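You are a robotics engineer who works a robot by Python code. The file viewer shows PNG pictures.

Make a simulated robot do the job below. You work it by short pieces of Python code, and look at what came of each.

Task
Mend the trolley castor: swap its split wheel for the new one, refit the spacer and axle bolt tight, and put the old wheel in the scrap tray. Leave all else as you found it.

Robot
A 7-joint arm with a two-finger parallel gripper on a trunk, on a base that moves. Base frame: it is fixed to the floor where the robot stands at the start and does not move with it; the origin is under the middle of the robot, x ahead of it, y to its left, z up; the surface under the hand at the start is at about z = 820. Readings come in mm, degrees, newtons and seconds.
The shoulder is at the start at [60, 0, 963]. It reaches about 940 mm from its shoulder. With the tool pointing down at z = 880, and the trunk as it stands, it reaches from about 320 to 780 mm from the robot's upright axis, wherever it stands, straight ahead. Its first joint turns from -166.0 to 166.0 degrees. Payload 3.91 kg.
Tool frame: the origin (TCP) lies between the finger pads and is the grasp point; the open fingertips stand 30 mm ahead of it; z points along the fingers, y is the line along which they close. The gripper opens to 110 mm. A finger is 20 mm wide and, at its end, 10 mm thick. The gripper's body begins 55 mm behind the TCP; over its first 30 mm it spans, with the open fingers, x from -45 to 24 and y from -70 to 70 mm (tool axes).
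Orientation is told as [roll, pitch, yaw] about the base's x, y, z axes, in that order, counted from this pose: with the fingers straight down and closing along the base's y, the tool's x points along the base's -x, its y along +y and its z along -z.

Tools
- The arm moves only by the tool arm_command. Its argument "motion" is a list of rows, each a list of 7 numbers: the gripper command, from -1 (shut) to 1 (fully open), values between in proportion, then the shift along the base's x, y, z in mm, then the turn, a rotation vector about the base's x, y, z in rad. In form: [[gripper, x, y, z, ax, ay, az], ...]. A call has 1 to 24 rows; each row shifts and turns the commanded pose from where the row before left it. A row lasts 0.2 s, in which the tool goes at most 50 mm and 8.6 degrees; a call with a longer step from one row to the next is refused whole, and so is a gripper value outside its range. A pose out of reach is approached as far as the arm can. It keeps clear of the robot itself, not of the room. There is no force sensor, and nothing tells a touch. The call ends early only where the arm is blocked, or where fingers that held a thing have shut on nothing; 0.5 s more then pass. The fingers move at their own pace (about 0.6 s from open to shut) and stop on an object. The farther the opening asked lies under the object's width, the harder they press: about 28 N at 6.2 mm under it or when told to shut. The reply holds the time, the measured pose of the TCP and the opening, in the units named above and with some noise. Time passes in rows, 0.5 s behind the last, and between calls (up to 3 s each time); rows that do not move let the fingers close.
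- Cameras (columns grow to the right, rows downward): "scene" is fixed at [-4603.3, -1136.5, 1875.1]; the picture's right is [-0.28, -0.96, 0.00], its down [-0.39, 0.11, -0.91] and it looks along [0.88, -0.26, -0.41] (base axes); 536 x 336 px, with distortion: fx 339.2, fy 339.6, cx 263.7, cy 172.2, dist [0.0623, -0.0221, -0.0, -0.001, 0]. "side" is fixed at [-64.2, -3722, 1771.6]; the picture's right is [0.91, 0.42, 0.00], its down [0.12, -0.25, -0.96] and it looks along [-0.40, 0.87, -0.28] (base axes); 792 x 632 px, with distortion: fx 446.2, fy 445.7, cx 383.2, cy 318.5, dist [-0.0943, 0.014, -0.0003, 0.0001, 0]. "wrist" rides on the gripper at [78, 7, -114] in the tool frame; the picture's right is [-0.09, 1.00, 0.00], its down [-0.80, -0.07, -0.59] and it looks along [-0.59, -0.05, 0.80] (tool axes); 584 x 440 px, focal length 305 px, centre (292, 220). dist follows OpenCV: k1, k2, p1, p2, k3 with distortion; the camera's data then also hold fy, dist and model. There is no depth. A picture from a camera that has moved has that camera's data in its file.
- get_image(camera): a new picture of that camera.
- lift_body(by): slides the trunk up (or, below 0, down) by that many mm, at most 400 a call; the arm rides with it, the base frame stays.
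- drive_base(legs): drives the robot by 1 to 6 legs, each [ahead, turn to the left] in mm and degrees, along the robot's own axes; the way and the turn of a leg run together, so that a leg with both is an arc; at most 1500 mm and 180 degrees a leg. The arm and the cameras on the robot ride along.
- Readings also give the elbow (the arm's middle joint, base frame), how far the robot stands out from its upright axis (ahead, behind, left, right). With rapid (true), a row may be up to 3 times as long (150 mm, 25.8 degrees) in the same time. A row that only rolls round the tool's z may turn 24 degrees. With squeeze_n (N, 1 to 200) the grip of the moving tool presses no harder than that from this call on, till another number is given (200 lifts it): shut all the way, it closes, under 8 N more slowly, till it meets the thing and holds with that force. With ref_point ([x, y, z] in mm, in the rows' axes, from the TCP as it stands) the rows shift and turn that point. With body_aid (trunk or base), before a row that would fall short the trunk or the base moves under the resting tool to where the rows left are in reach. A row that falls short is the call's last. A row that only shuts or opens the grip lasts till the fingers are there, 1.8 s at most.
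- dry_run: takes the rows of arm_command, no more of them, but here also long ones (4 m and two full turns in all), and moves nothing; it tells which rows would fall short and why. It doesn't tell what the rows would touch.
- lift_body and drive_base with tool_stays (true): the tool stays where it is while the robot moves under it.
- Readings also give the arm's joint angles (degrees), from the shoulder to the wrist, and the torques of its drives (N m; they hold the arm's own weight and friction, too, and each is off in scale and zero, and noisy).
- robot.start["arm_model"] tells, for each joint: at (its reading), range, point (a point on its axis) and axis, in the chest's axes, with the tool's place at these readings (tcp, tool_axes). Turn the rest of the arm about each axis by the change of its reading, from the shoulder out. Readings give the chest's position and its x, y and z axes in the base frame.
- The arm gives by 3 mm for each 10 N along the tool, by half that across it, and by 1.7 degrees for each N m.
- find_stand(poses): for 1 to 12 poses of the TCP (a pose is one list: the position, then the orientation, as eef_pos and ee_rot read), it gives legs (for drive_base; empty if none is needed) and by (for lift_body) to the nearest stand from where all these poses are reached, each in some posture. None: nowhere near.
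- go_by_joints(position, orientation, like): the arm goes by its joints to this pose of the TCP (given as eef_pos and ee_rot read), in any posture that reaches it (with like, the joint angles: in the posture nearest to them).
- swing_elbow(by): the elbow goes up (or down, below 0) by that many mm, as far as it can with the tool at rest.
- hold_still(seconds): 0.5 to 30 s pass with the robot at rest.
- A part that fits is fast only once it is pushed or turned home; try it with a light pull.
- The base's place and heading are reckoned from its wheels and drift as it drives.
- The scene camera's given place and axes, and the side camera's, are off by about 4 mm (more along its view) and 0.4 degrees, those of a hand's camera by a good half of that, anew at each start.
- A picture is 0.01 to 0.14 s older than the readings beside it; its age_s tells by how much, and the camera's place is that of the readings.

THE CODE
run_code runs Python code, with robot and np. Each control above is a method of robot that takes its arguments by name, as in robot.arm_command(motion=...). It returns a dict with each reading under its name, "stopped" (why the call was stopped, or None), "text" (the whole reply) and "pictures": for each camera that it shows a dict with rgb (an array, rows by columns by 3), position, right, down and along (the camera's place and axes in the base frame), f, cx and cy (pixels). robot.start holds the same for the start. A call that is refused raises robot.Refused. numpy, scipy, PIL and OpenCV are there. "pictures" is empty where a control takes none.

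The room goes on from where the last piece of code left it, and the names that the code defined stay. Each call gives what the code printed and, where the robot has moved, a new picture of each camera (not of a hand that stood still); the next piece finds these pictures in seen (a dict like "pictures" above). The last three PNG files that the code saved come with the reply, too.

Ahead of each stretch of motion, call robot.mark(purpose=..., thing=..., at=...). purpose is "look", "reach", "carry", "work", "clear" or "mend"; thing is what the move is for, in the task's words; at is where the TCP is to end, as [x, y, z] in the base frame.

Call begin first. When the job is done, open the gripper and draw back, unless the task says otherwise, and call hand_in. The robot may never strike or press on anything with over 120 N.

Request:
begin()

```text
The code runs in /workdir/runs/start0.
clock: 0.0
eef_pos: [290.1, -337.4, 1115.1]
ee_rot: [0.1, -0.1, 0.0]
grip_width: 109.8
joint angles: [-56.1, -36.8, -76.4, 96.7, -35.6, 92.7, -19.0]
joint torques: [-0.46, 6.74, 4.23, -7.86, 0.01, 0.08, -0.02]
elbow: [-31.8, -202.6, 1272.8]
trunk travel left (down, up): [-408.0, 202.0]
robot x, y, heading: [-1.2, -0.1, -0.2]
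stands out: [339.0, 250.0, 258.0, 408.0]
chest position: [1.0, 0.6, 962.3]
chest axes: [[1.0, 0.0, 0.0], [0.0, 1.0, 0.0001], [0.0, -0.0001, 1.0]]
at 0 s; pictures: scene, wrist, side
```

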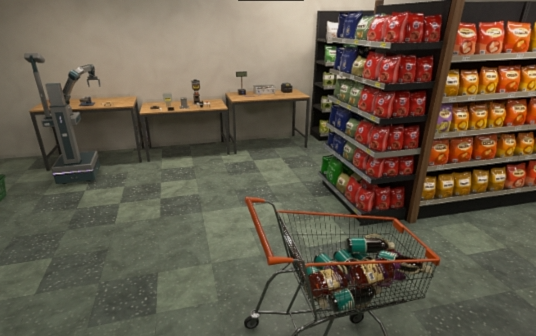

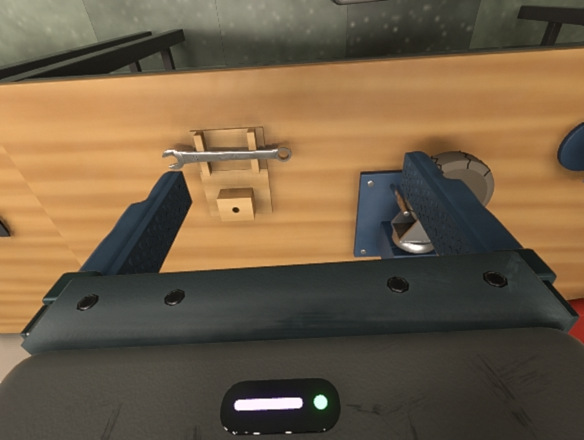

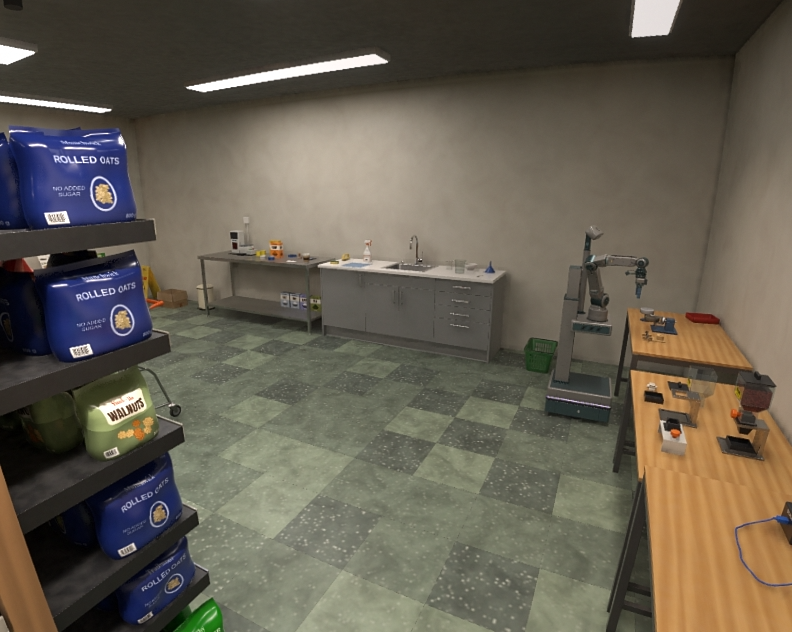

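```python
from PIL import Image
import cv2, json
s=robot.start
for k,v in s.items():
    if k!='pictures': print(k,v)
for k,p in s['pictures'].items():
    print(k,{a:b for a,b in p.items() if a!='rgb'})
def save(p,name,box=None,sc=3):
    im=p['rgb'] if isinstance(p,dict) else p
    im=Image.fromarray(np.asarray(im).astype(np.uint8))
    if box: im=im.crop(box)
    im=im.resize((int(im.width*sc),int(im.height*sc)),Image.BICUBIC)
    im.save(name)
P=s['pictures']
save(P['wrist'],'a.png',None,2.5)
save(P['side'],'b.png',(560,220,792,400),6)
save(P['scene'],'c.png',(10,40,170,190),7)
```

```text
stopped None
text clock: 0.0
eef_pos: [290.1, -337.4, 1115.1]
ee_rot: [0.1, -0.1, 0.0]
grip_width: 109.8
joint angles: [-56.1, -36.8, -76.4, 96.7, -35.6, 92.7, -19.0]
joint torques: [-0.46, 6.74, 4.23, -7.86, 0.01, 0.08, -0.02]
elbow: [-31.8, -202.6, 1272.8]
trunk travel left (down, up): [-408.0, 202.0]
robot x, y, heading: [-1.2, -0.1, -0.2]
stands out: [339.0, 250.0, 258.0, 408.0]
chest position: [1.0, 0.6, 962.3]
chest axes: [[1.0, 0.0, 0.0], [0.0, 1.0, 0.0001], [0.0, -0.0001, 1.0]]
clock 0.0
eef_pos [290.1, -337.4, 1115.1]
ee_rot [0.1, -0.1, 0.0]
grip_width 109.8
joint angles [-56.1, -36.8, -76.4, 96.7, -35.6, 92.7, -19.0]
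joint torques [-0.46, 6.74, 4.23, -7.86, 0.01, 0.08, -0.02]
elbow [-31.8, -202.6, 1272.8]
trunk travel left (down, up) [-408.0, 202.0]
robot x, y, heading [-1.2, -0.1, -0.2]
stands out [339.0, 250.0, 258.0, 408.0]
chest position [1.0, 0.6, 962.3]
chest axes [[1.0, 0.0, 0.0], [0.0, 1.0, 0.0001], [0.0, -0.0001, 1.0]]
arm_model {'at': [-56.08, -36.79, -76.39, 96.66, -35.64, 92.7, -19.03], 'range': [[-164.0, 164.0], [-84.0, 118.0], [-147.0, 147.0], [2.0, 147.0], [-164.0, 164.0], [-115.0, 115.0], [-172.0, 172.0]], 'point': [[60.0, 0.1, -159.9], [60.0, 0.1, 0.1], [21.9, -56.6, 91.4], [-32.5, -203.3, 309.7], [64.7, -260.1, 345.7], [289.4, -337.7, 356.9], [289.4, -337.7, 286.9]], 'axis': [[0.0, -0.0001, -1.0], [-0.8298, 0.5581, 0.0], [-0.3342, -0.4968, 0.8009], [0.2391, 0.7773, 0.5819], [0.9443, -0.3257, 0.0471], [0.3261, 0.9453, -0.0001], [0.0, -0.0001, -1.0]], 'slides': [False, False, False, False, False, False, False], 'tcp': [289.4, -337.7, 151.9], 'tool_axes': [[-1.0, 0.0, 0.0], [0.0, 1.0, -0.0001], [0.0, -0.0001, -1.0]]}
scene {'position': array([-4603.3, -1136.5,  1875.1]), 'right': array([-0.2833, -0.959 ,  0.    ]), 'down': array([-0.3891,  0.1149, -0.914 ]), 'along': array([ 0.8766, -0.2589, -0.4057]), 'f': 339.2, 'cx': 263.7, 'cy': 172.2, 'fy': 339.6, 'dist': array([ 0.0623, -0.0221, -0.    , -0.001 ,  0.    ]), 'model': 'radial', 'age_s': 0.094}
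wrist {'position': array([ 212.2, -329.9, 1229.4]), 'right': array([ 0.0872,  0.9962, -0.0014]), 'down': array([ 0.8014, -0.0693,  0.5941]), 'along': array([ 0.5918, -0.0529, -0.8044]), 'f': 304.8, 'cx': 292.0, 'cy': 220.0, 'age_s': 0.05}
side {'position': array([  -64.2, -3722. ,  1771.6]), 'right': array([0.9073, 0.4204, 0.    ]), 'down': array([ 0.1156, -0.2495, -0.9614]), 'along': array([-0.4042,  0.8723, -0.275 ]), 'f': 446.2, 'cx': 383.2, 'cy': 318.5, 'fy': 445.7, 'dist': array([-0.0943,  0.014 , -0.0003,  0.0001,  0.    ]), 'model': 'radial', 'age_s': 0.081}
at 0 s; pictures: a.png, b.png, c.png
```

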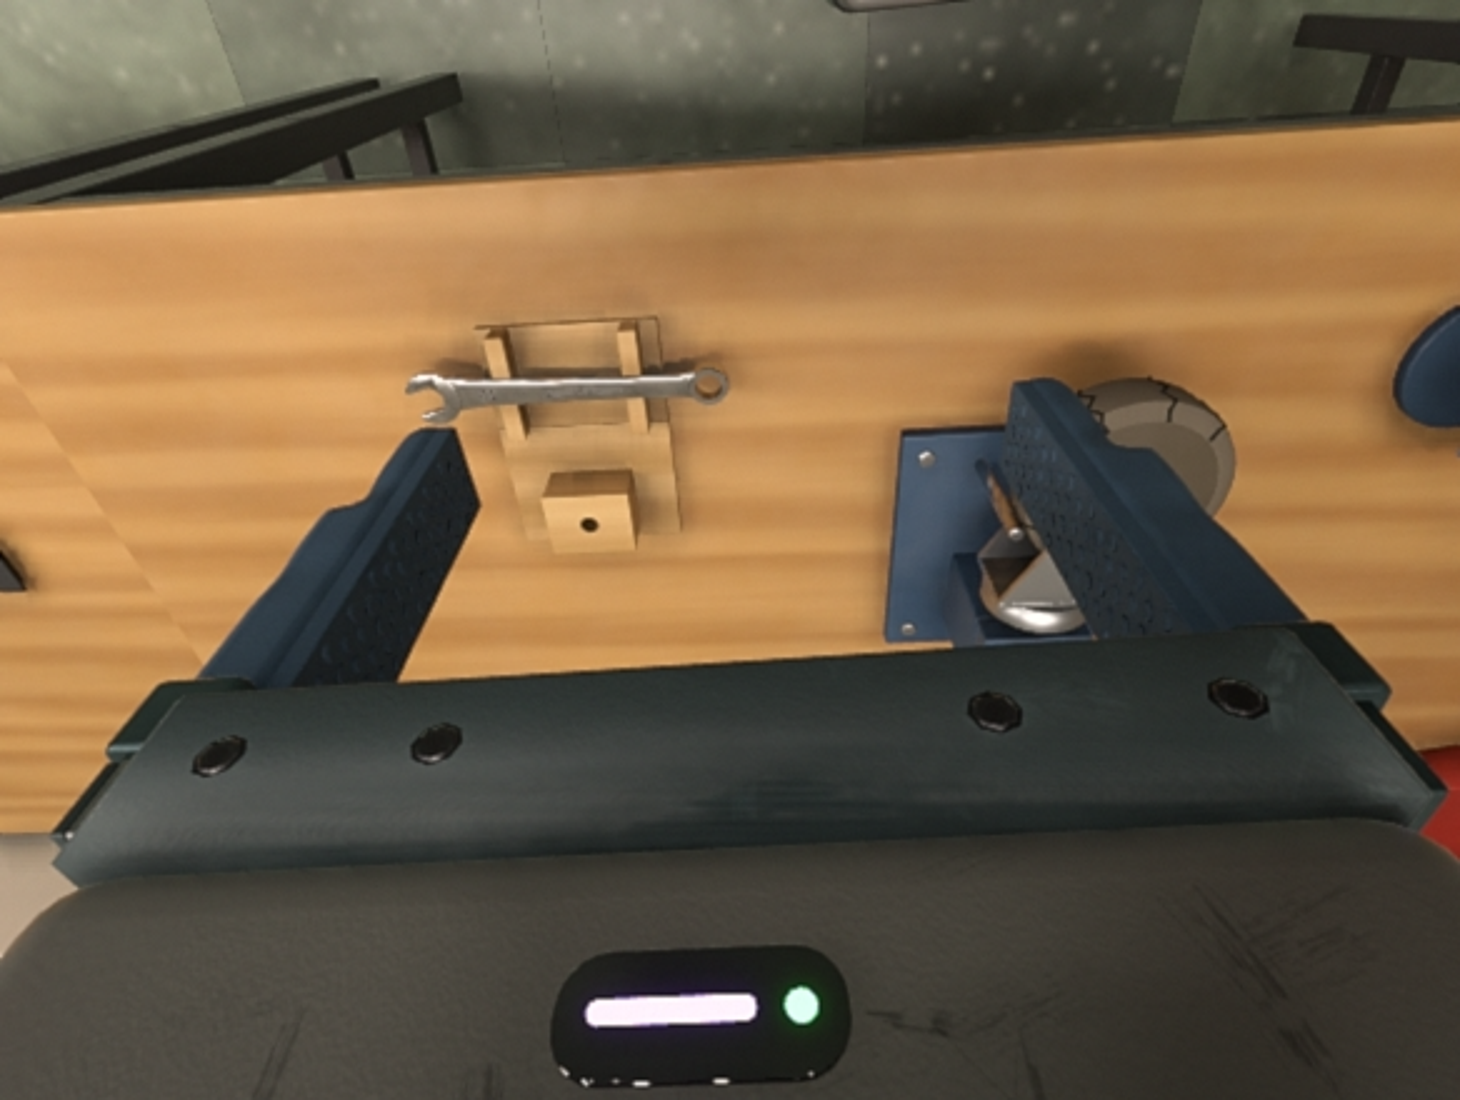

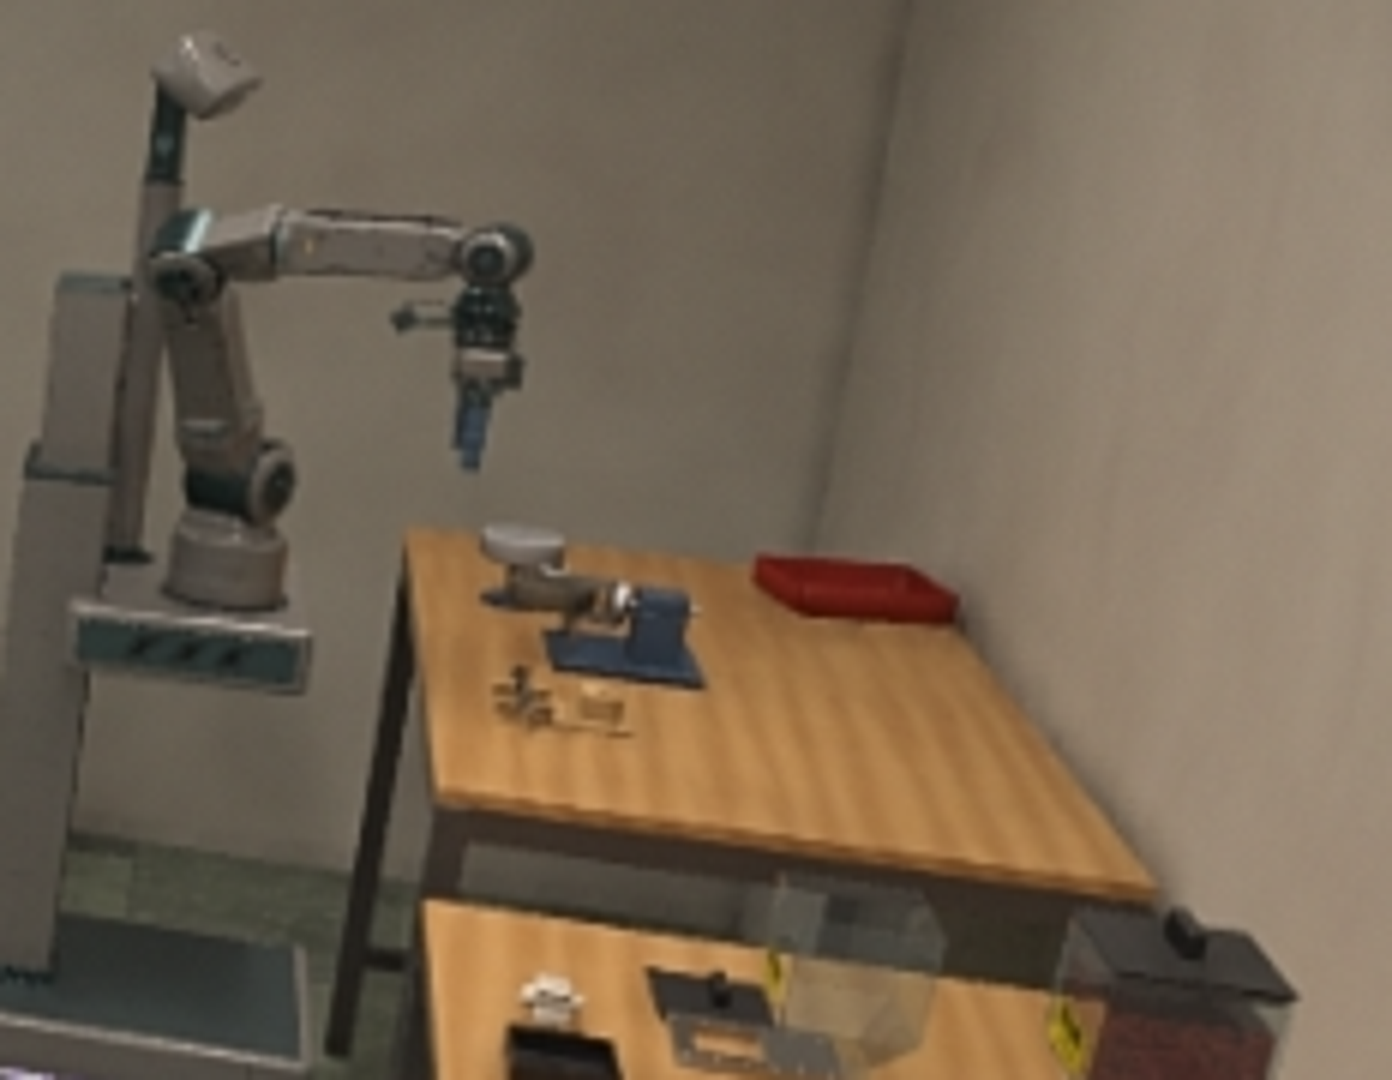

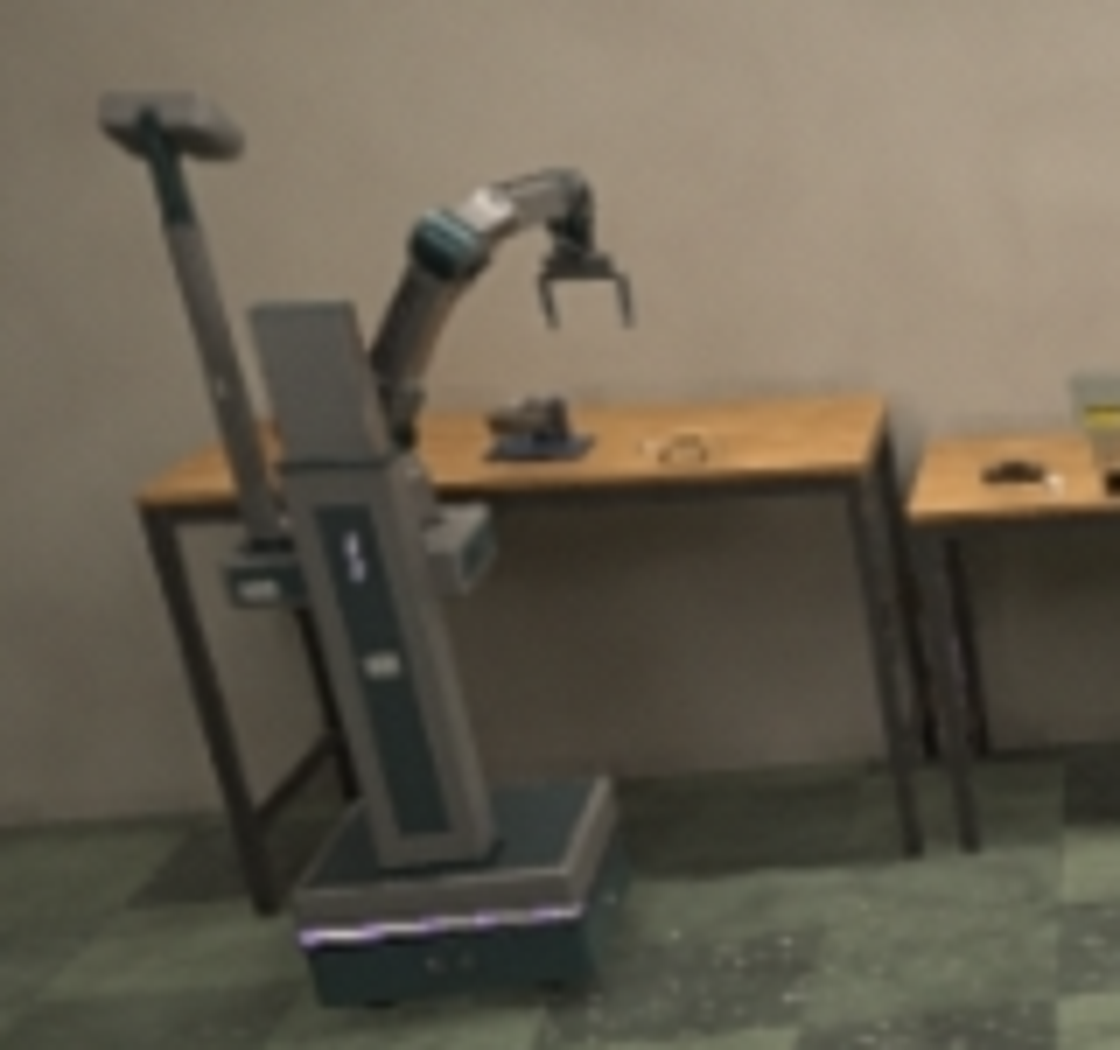

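```python
from scipy.spatial.transform import Rotation as Rot
np.set_printoptions(precision=1,suppress=True)
def ray(p,u,v):
    if 'dist' in p and p.get('dist') is not None:
        K=np.array([[p['f'],0,p['cx']],[0,p.get('fy',p['f']),p['cy']],[0,0,1]])
        x,y=cv2.undistortPoints(np.array([[[u,v]]],float),K,np.array(p['dist'],float))[0,0]
    else:
        x=(u-p['cx'])/p['f'];y=(v-p['cy'])/p['f']
    d=np.array(p['along'])+x*np.array(p['right'])+y*np.array(p['down'])
    return np.array(p['position'],float),d/np.linalg.norm(d)
def onz(p,u,v,z):
    o,d=ray(p,u,v);return o+d*(z-o[2])/d[2]
def proj(p,X):
    X=np.atleast_2d(np.array(X,float))-np.array(p['position'])
    c=np.stack([X@p['right'],X@p['down'],X@p['along']],1)
    if 'dist' in p:
        K=np.array([[p['f'],0,p['cx']],[0,p.get('fy',p['f']),p['cy']],[0,0,1]])
        r=cv2.projectPoints(c,np.zeros(3),np.zeros(3),K,np.array(p['dist'],float))[0][:,0]
    else:
        r=c[:,:2]/c[:,2:]*p['f']+[p['cx'],p['cy']]
    return r if len(r)>1 else r[0]
def tri(obs):
    A=np.zeros((3,3));b=np.zeros(3)
    for p,u,v in obs:
        o,d=ray(p,u,v);M=np.eye(3)-np.outer(d,d);A+=M;b+=M@o
    X=np.linalg.solve(A,b)
    return X,[proj(p,X)-[u,v] for p,u,v in obs]
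W0=P['wrist'];S0=P['side']
for n,(u,v,z) in dict(ring=(711,385,850),jaw=(430,398,850),hole=(589,524,850),plateNR=(902,430,828),plateFR=(886,640,828),edge1=(0,210,820),edge2=(1459,120,820),wheel=(1140,460,900),newbase=(1440,370,825),tray=(1440,790,850)).items():
    print(n,onz(W0,u/2.5,v/2.5,z))
for n,(u,v,z) in dict(tblNR=(437,797,820),tblFR=(1155,890,820),tblNL=(408,530,820),trayNL=(757,560,860),trayNR=(800,590,860),trayFR=(958,598,860),plate=(555,668,828),plate2=(703,683,828),neww=(522,535,920)).items():
    print(n,onz(S0,560+u/6,220+v/6,z))
print(tri([(W0,902/2.5,430/2.5),(S0,560+555/6,220+668/6)]))
print(tri([(W0,886/2.5,640/2.5),(S0,560+703/6,220+683/6)]))
# average multiple pics
ims=[robot.get_image(camera='side') for i in range(8)]
print(ims[0].keys())
av=np.mean([i['pictures']['side']['rgb'].astype(float) for i in ims],0)
save(av,'b.png',(625,295,735,355),12)
```

```text
ring [ 381.4 -355.4  850. ]
jaw [ 375.8 -507.3  850. ]
hole [ 464.5 -438.   850. ]
plateNR [ 429.  -248.2  828. ]
plateFR [ 597.1 -251.8  828. ]
edge1 [ 270.  -704.1  820. ]
edge2 [292.2   7.1 820. ]
wheel [ 416.9 -145.   900. ]
newbase [419.   51.3 825. ]
tray [779.8 193.6 850. ]
tblNR [ 283.5 -757.4  820. ]
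tblFR [ 944.8 -760.3  820. ]
tblNL [333.3 481.9 820. ]
trayNL [761.5 338.9 860. ]
trayNR [787.5 188.1 860. ]
trayFR [983.7 236.9 860. ]
plate [ 452.9 -219.4  828. ]
plate2 [ 616.8 -210.8  828. ]
neww [431.8  78.2 920. ]
(array([ 439.5, -247.7,  830.6]), [array([0.3, 7.2]), array([-1.5,  0.5])])
(array([ 603.3, -251.4,  833.2]), [array([0.6, 4.5]), array([-1. ,  0.7])])
dict_keys(['stopped', 'text', 'taken', 'pictures'])
at 0 s; pictures: b.png
```

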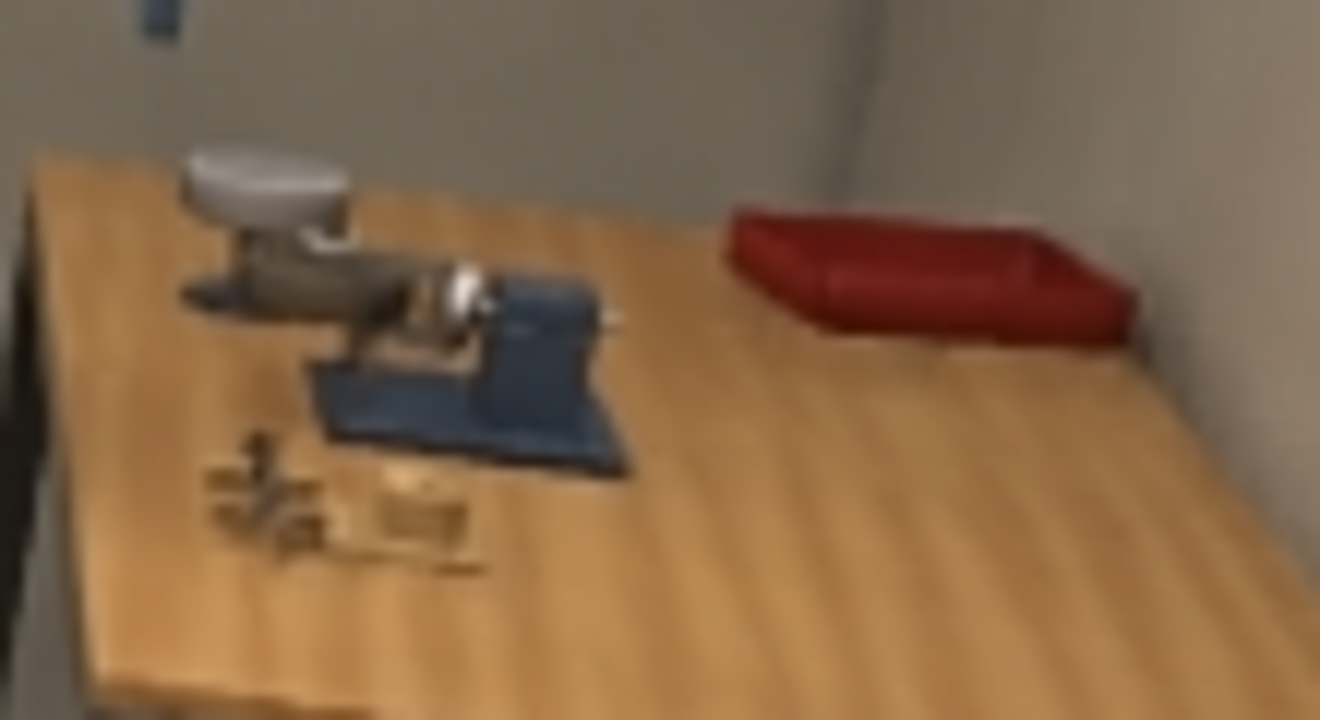

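```python
R0=np.diag([-1.,1,-1])
def Rof(rpy): return Rot.from_euler('xyz',rpy,degrees=True).as_matrix()@R0
def rpyof(R): return Rot.from_matrix(R@R0.T).as_euler('xyz',degrees=True)
def g_of(w): return float(np.clip(w/55.-1,-1,1))
cmd=dict(p=np.array([290.,-337.5,1115.]),R=Rof([0,0,0]),g=1.0)
LOG=[];PICS=[]
def show(r):
    print('t',r['clock'],'pos',r['eef_pos'],'rot',r['ee_rot'],'w',r['grip_width'],'stop',r['stopped'])
    print('  q',r['joint angles'],'tau',r['joint torques'],' cmd',cmd['p'],rpyof(cmd['R']))
def seg(p0,R0_,g0,p1,R1,g1,v=40,w=7.5,n=None,ease=True):
    d=np.array(p1,float)-p0; rv=Rot.from_matrix(R1@R0_.T).as_rotvec()
    if n is None:
        n=max(1,int(np.ceil(max(np.linalg.norm(d)/v,np.degrees(np.linalg.norm(rv))/w))))
    return [[g0+(g1-g0)*(i+1)/n,*(d/n),*(rv/n)] for i in range(n)]
def plan(wps):
    p,R,g=cmd['p'].copy(),cmd['R'].copy(),cmd['g'];rows=[]
    for wp in wps:
        p1=np.array(wp.get('p',p),float)+np.array(wp.get('d',[0,0,0]),float)
        R1=wp.get('R',R); R1=Rof(R1) if np.shape(R1)==(3,) else R1
        g1=g_of(wp['w']) if 'w' in wp else g
        rows+=seg(p,R,g,p1,R1,g1,v=wp.get('v',40),w=wp.get('wv',7.5),n=wp.get('n'))
        p,R,g=p1,R1,g1
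    return rows
def send(rows,quiet=False,**kw):
    global last
    for i in range(0,len(rows),24):
        ch=[[float(x) for x in r] for r in rows[i:i+24]]
        r=robot.arm_command(motion=ch,**kw)
        for row in ch:
            cmd['p']=cmd['p']+row[1:4];cmd['R']=Rot.from_rotvec(row[4:7]).as_matrix()@cmd['R'];cmd['g']=row[0]
        last=r;LOG.append(r)
        if r['stopped']:
            print('STOPPED',r['text']);break
    if not quiet: show(r)
    return r
def go(*wps,**kw): return send(plan(wps),**kw)
def snap(n=6,cam='wrist'):
    rs=[robot.get_image(camera=cam)['pictures'][cam] for i in range(n)]
    p=dict(rs[-1]);p['rgb']=np.mean([q['rgb'].astype(float) for q in rs],0)
    for k in ['position','right','down','along']: p[k]=np.mean([q[k] for q in rs],0)
    PICS.append(p);return p
robot.mark(purpose='look',thing='trolley castor',at=[385,-170,1040])
r=go(dict(p=[385,-170,1040]))
print(r['text']); print(r['pictures'].keys())
W1=snap();save(W1,'a.png',None,2.5)
```

```text
t 1.7 pos [385.0, -172.0, 1039.1] rot [0.0, 0.0, -0.1] w 109.8 stop None
  q [-69.8, -26.7, -77.0, 113.8, -27.1, 74.5, 2.1] tau [-0.13, 3.66, 3.41, -8.43, 0.01, 0.0, -0.07]  cmd [ 385. -170. 1040.] [0. 0. 0.]
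clock: 1.7
eef_pos: [385.0, -172.0, 1039.1]
ee_rot: [0.0, 0.0, -0.1]
grip_width: 109.8
joint angles: [-69.8, -26.7, -77.0, 113.8, -27.1, 74.5, 2.1]
joint torques: [-0.13, 3.66, 3.41, -8.43, 0.01, 0.0, -0.07]
elbow: [36.6, -166.9, 1305.3]
joints allow a turn about the tool's z of: [190.0, -210.0]
trunk travel left (down, up): [-408.0, 202.0]
robot x, y, heading: [-1.2, -0.1, -0.2]
stands out: [429.0, 250.0, 258.0, 258.0]
chest position: [0.9, 0.6, 962.0]
chest axes: [[1.0, 0.0001, 0.0002], [-0.0001, 1.0, 0.0001], [-0.0002, -0.0001, 1.0]]
dict_keys([])
at 2 s; pictures: scene, wrist, side, a.png
```

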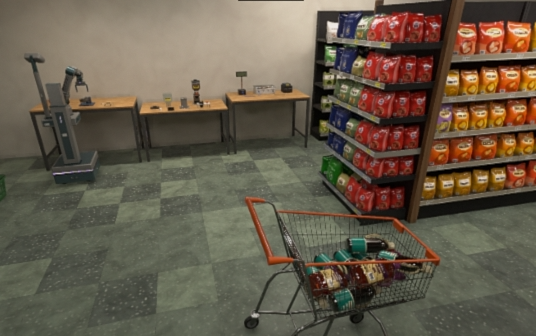

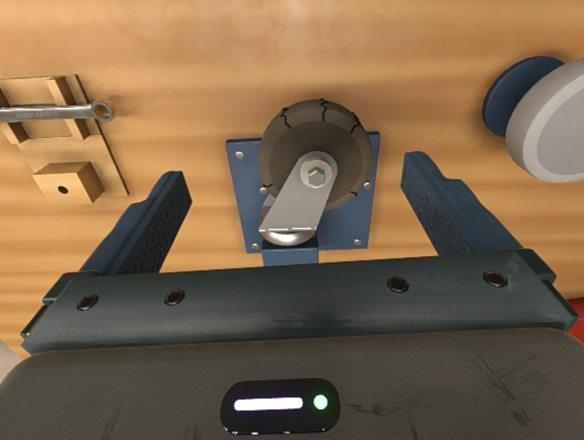

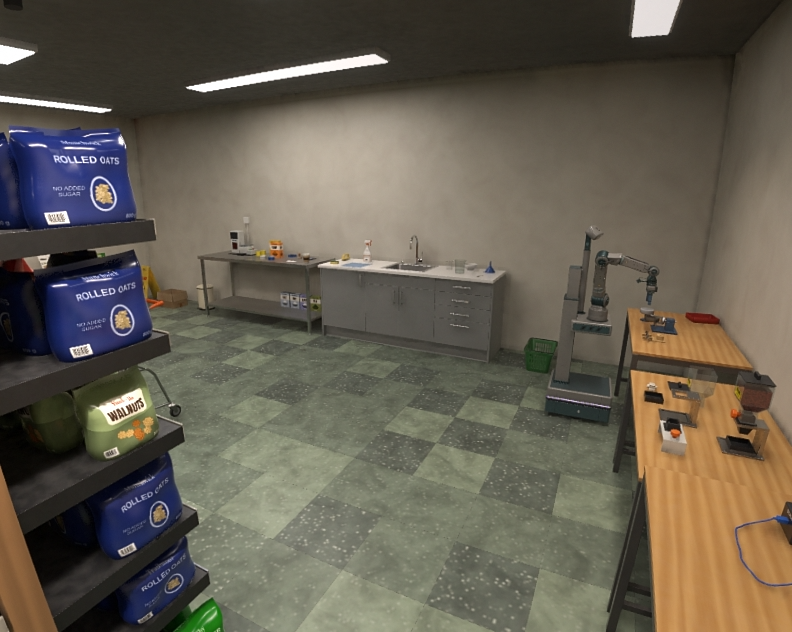

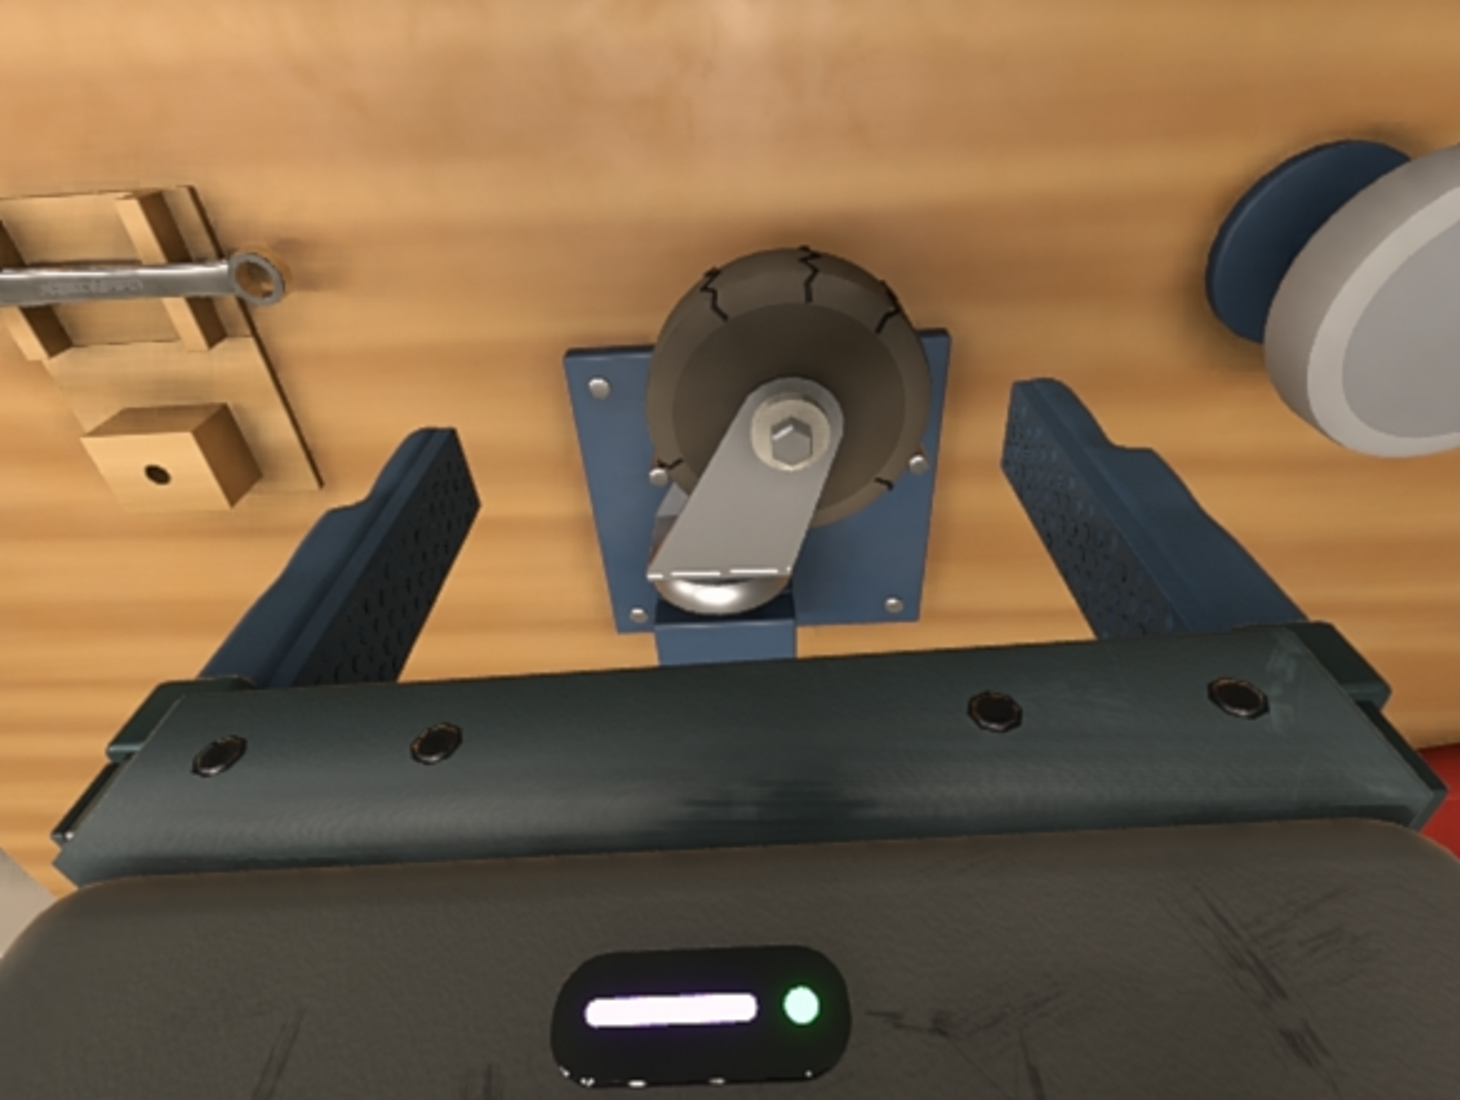

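```python
from PIL import ImageDraw
def crop(p,name,box,sc=8,pts=None,lines=None,gam=1.0,grid=10):
    im=np.clip(np.asarray(p['rgb'],float)/255,0,1)**gam*255
    x0,y0,x1,y1=box
    a=cv2.resize(im[y0:y1,x0:x1].astype(np.float32),None,fx=sc,fy=sc,interpolation=cv2.INTER_CUBIC)
    I=Image.fromarray(np.clip(a,0,255).astype(np.uint8));D=ImageDraw.Draw(I)
    # continuous pixel coords: pixel i spans i..i+1
    for x in range((x0//grid+1)*grid,x1,grid):
        D.line([((x-x0)*sc,0),((x-x0)*sc,8)],fill=(255,255,0));D.text(((x-x0)*sc+2,8),str(x),fill=(255,255,0))
    for y in range((y0//grid+1)*grid,y1,grid):
        D.line([(0,(y-y0)*sc),(8,(y-y0)*sc)],fill=(255,255,0));D.text((10,(y-y0)*sc-4),str(y),fill=(255,255,0))
    if pts is not None:
        for u,v in np.atleast_2d(pts):
            X,Y=(u-x0)*sc,(v-y0)*sc;D.ellipse([X-2,Y-2,X+2,Y+2],fill=(255,0,0))
    if lines is not None:
        cols=[(255,0,0),(0,255,0),(0,255,255),(255,0,255),(255,255,0)]
        for k,L in enumerate(lines):
            D.line([((u-x0)*sc,(v-y0)*sc) for u,v in L],fill=cols[k%5],width=1)
    I.save(name)
crop(W1,'a.png',(215,85,395,275),7)
crop(W1,'b.png',(0,60,140,215),8)
crop(W0,'c.png',(150,115,305,235),9)
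print({k:v for k,v in W1.items() if k!='rgb'})
```

```text
{'position': array([ 306.6, -164.2, 1155.1]), 'right': array([ 0.1,  1. , -0. ]), 'down': array([ 0.8, -0.1,  0.6]), 'along': array([ 0.6, -0.1, -0.8]), 'f': 304.8, 'cx': 292.0, 'cy': 220.0, 'age_s': 0.048}
at 2 s; pictures: a.png, b.png, c.png
```

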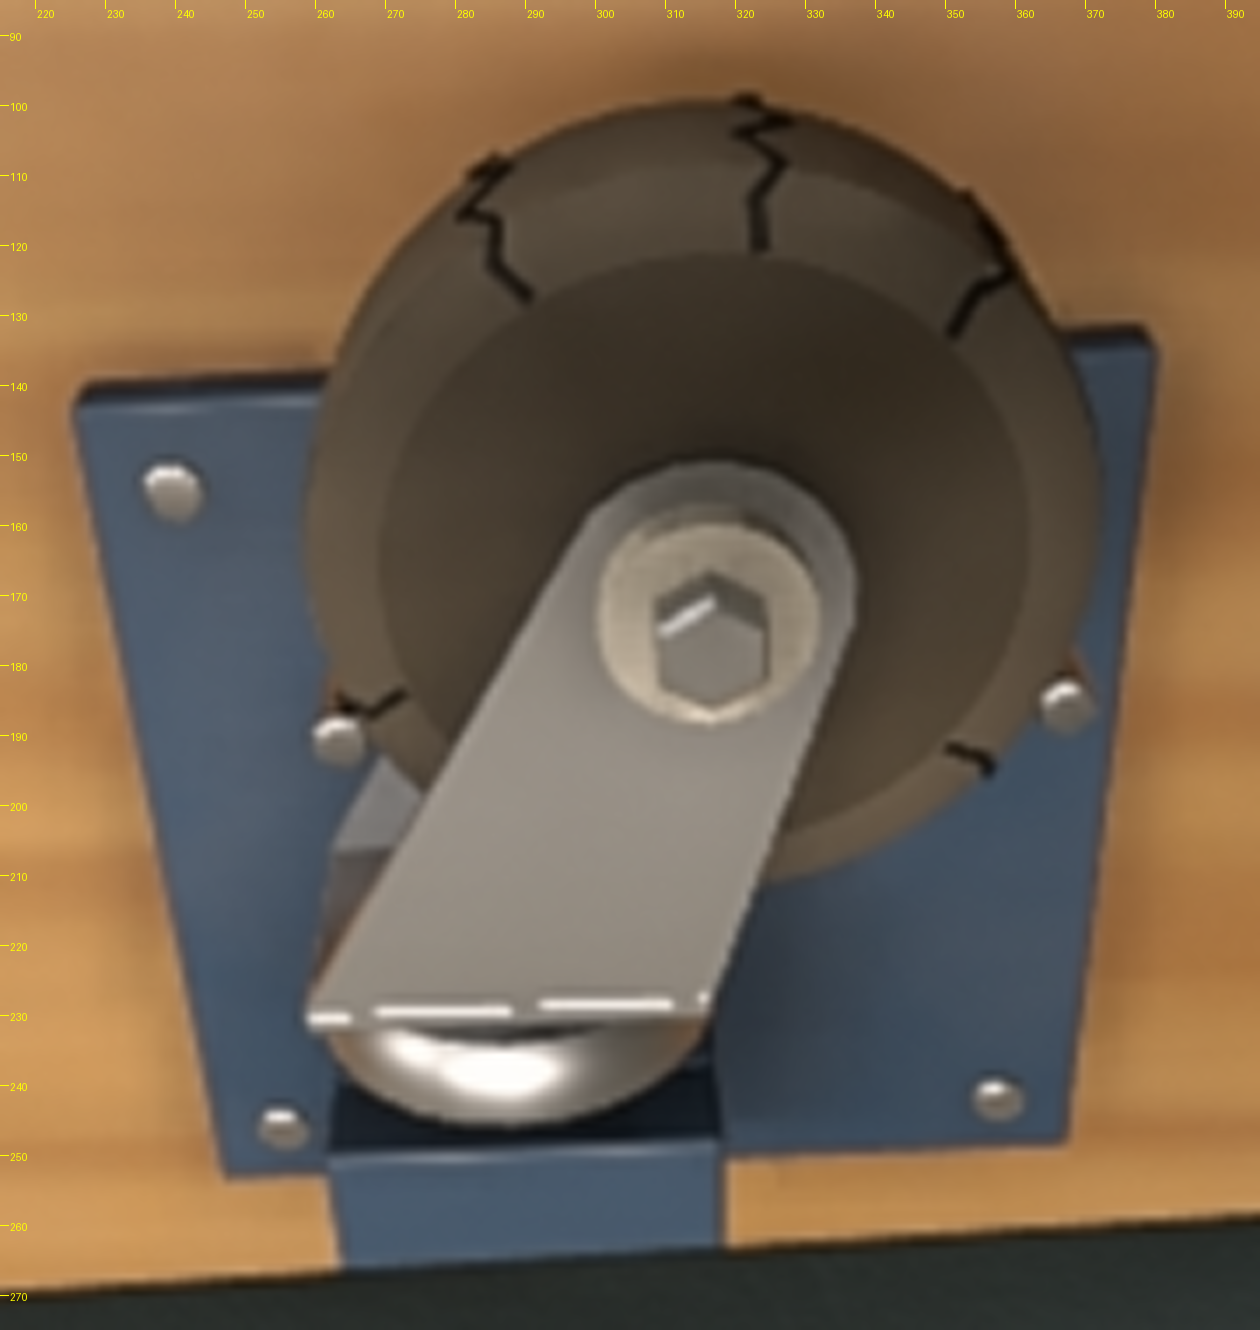

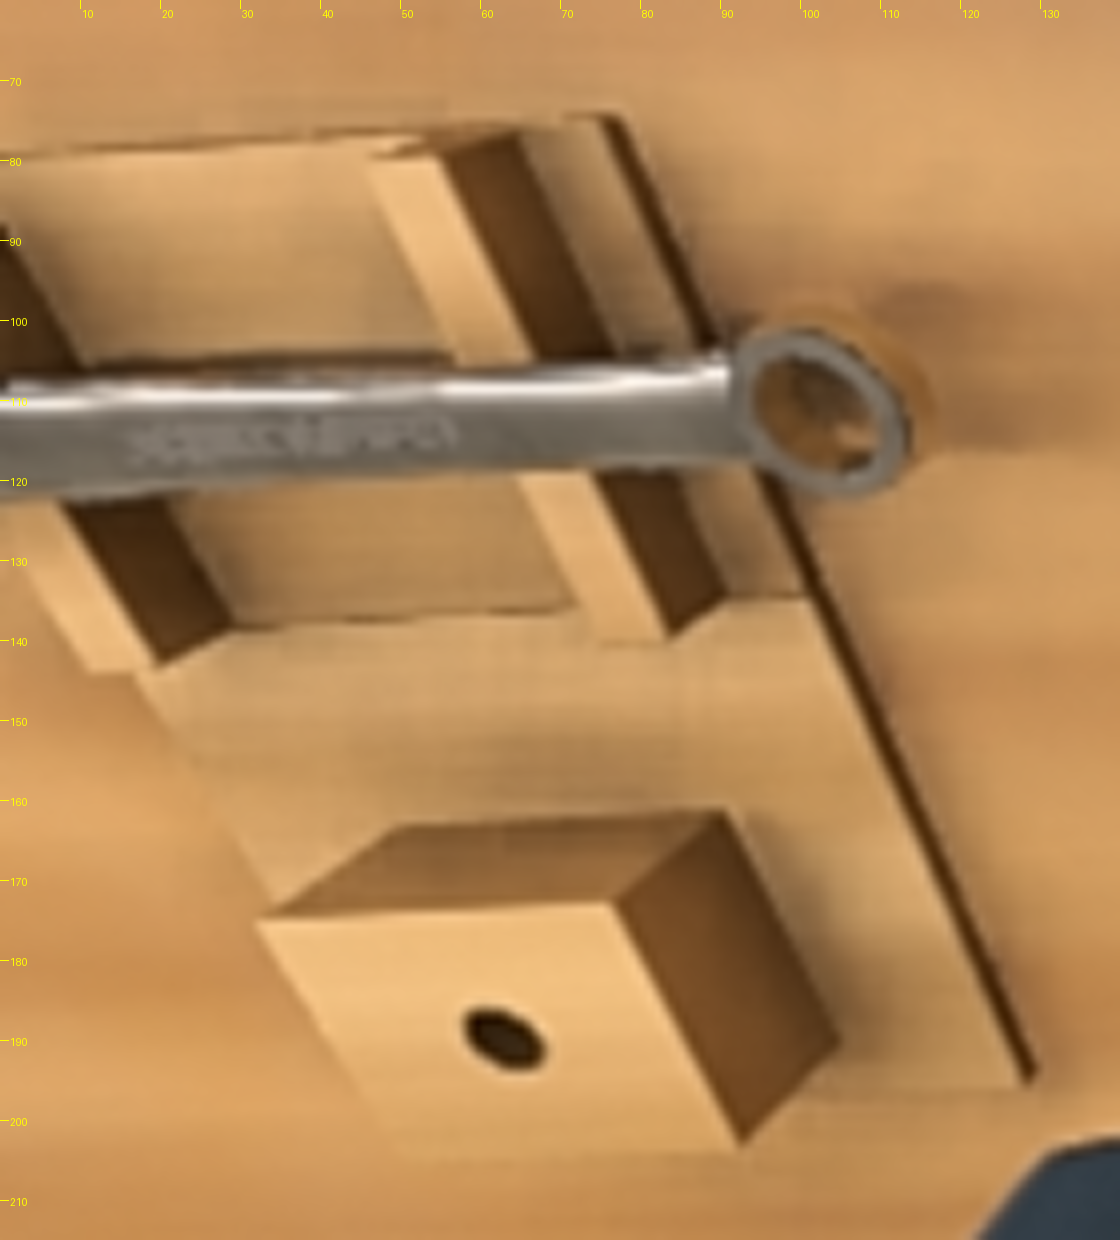

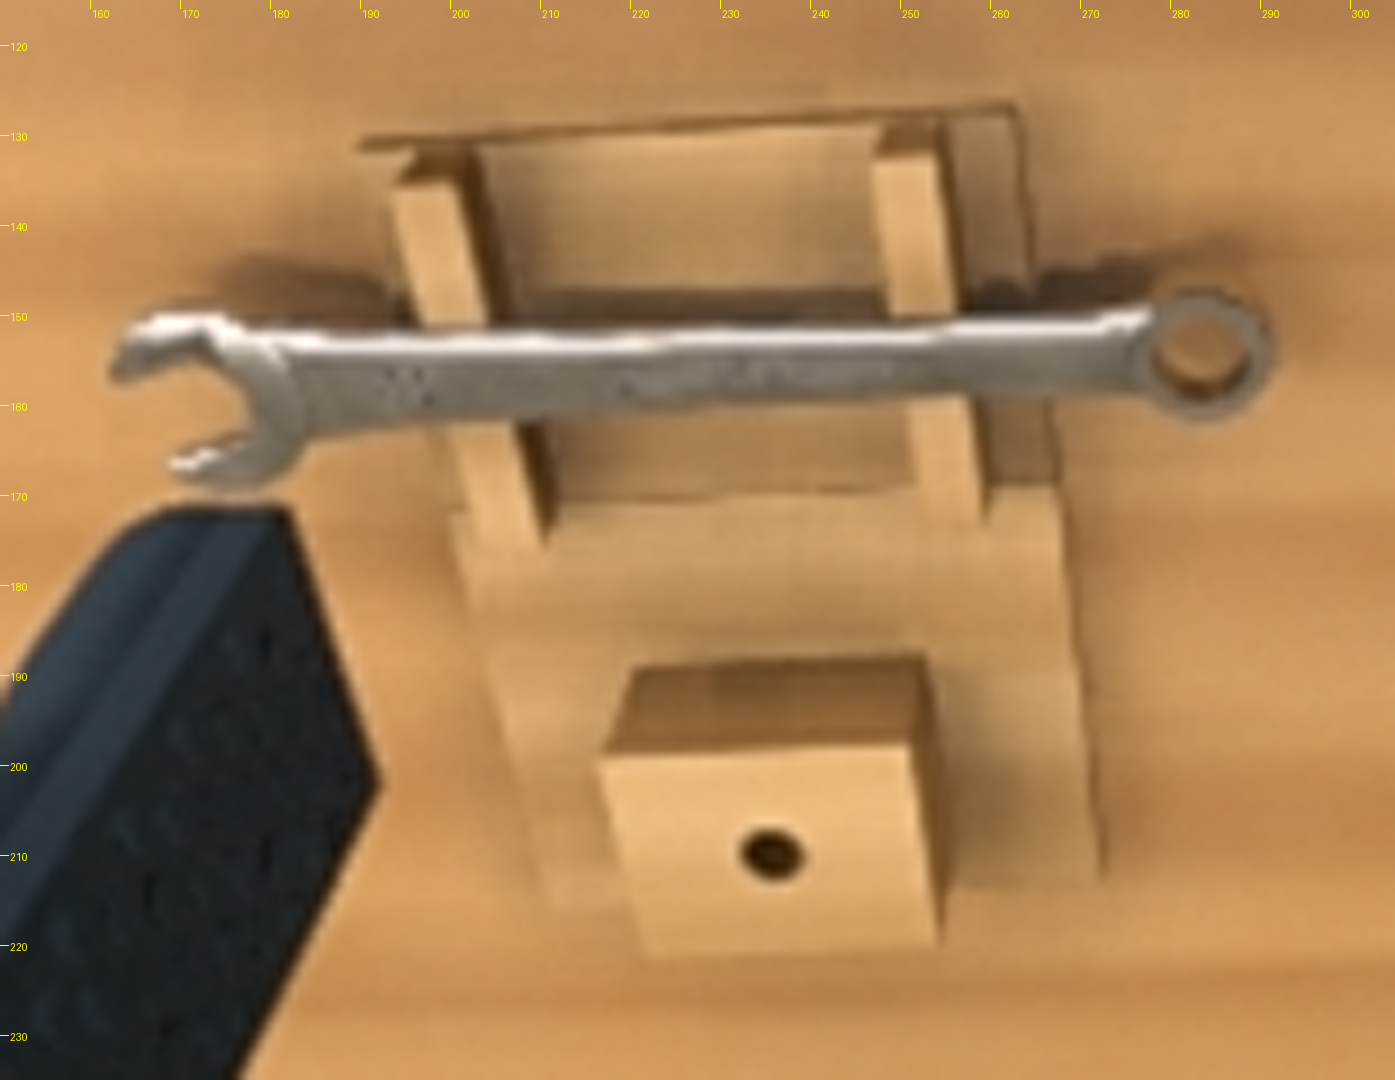

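```python
np.set_printoptions(precision=2,suppress=True)
def a1(x,y): return (215+x/7,85+y/7)
def b1(x,y): return (x/8,60+y/8)
def c0(x,y): return (150+x/9,115+y/9)
for n,(q0,q1) in dict(hole=(c0(772,855),b1(504,1039)),blkNL=(c0(908,744),b1(613,902)),blkNR=(c0(602,756),b1(258,920)),blkFL=(c0(939,947),b1(741,1146)),blkNLb=(c0(925,654),b1(725,810)),ring=(c0(1204,356),b1(820,416)),railFL=(c0(986,527),b1(670,640)),railFR=(c0(545,548),b1(160,668)),brdNL=(c0(1013,110),b1(606,120)),brdFL=(c0(1102,882),b1(1026,1086))).items():
    print(n,*tri([(W0,*q0),(W1,*q1)]))
crop(W0,'a.png',(345,140,505,270),8)
crop(W1,'b.png',(470,45,584,195),8)
for p in PICS: print(p['position'])
r=robot.get_image(camera='wrist');print(r['text'],r['taken'])
for i in range(5):
    q=robot.get_image(camera='wrist')['pictures']['wrist'];print(q['position'],q['along']*100,q['right']*100)
```

```text
hole [ 457.12 -434.35  862.63] [array([-0.  ,  0.16]), array([-0.01, -0.22])]
blkNL [ 438.34 -408.92  862.05] [array([-0.01,  0.16]), array([-0.02, -0.22])]
blkNR [ 436.35 -457.57  862.44] [array([-0.02,  0.29]), array([ 0.01, -0.39])]
blkFL [ 477.54 -410.23  862.51] [array([ 0.02, -0.06]), array([-0.05,  0.08])]
blkNLb [ 438.55 -409.25  833.55] [array([-0. ,  0.1]), array([-0.03, -0.14])]
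ring [ 380.35 -356.13  855.11] [array([-0.07,  0.39]), array([ 0.01, -0.55])]
railFL [ 408.25 -393.08  848.86] [array([-0.02,  0.18]), array([-0.02, -0.24])]
railFR [ 406.   -462.18  848.78] [array([-0.01,  0.19]), array([-0.01, -0.27])]
brdNL [ 349.9  -381.85  830.53] [array([-0.04,  0.22]), array([-0.02, -0.31])]
brdFL [ 488.04 -385.88  832.3 ] [array([-0.  ,  0.11]), array([-0.02, -0.14])]
[ 306.6 -164.2 1155.1]
taken 
[ 306.6 -164.2 1155.1] [ 59.05  -5.51 -80.51] [ 8.92 99.6  -0.26]
[ 306.6 -164.2 1155.1] [ 59.05  -5.51 -80.51] [ 8.92 99.6  -0.26]
[ 306.6 -164.2 1155.1] [ 59.05  -5.51 -80.51] [ 8.92 99.6  -0.26]
[ 306.6 -164.2 1155.1] [ 59.05  -5.51 -80.51] [ 8.92 99.6  -0.26]
[ 306.6 -164.2 1155.1] [ 59.05  -5.51 -80.51] [ 8.92 99.6  -0.26]
at 2 s; pictures: a.png, b.png
```

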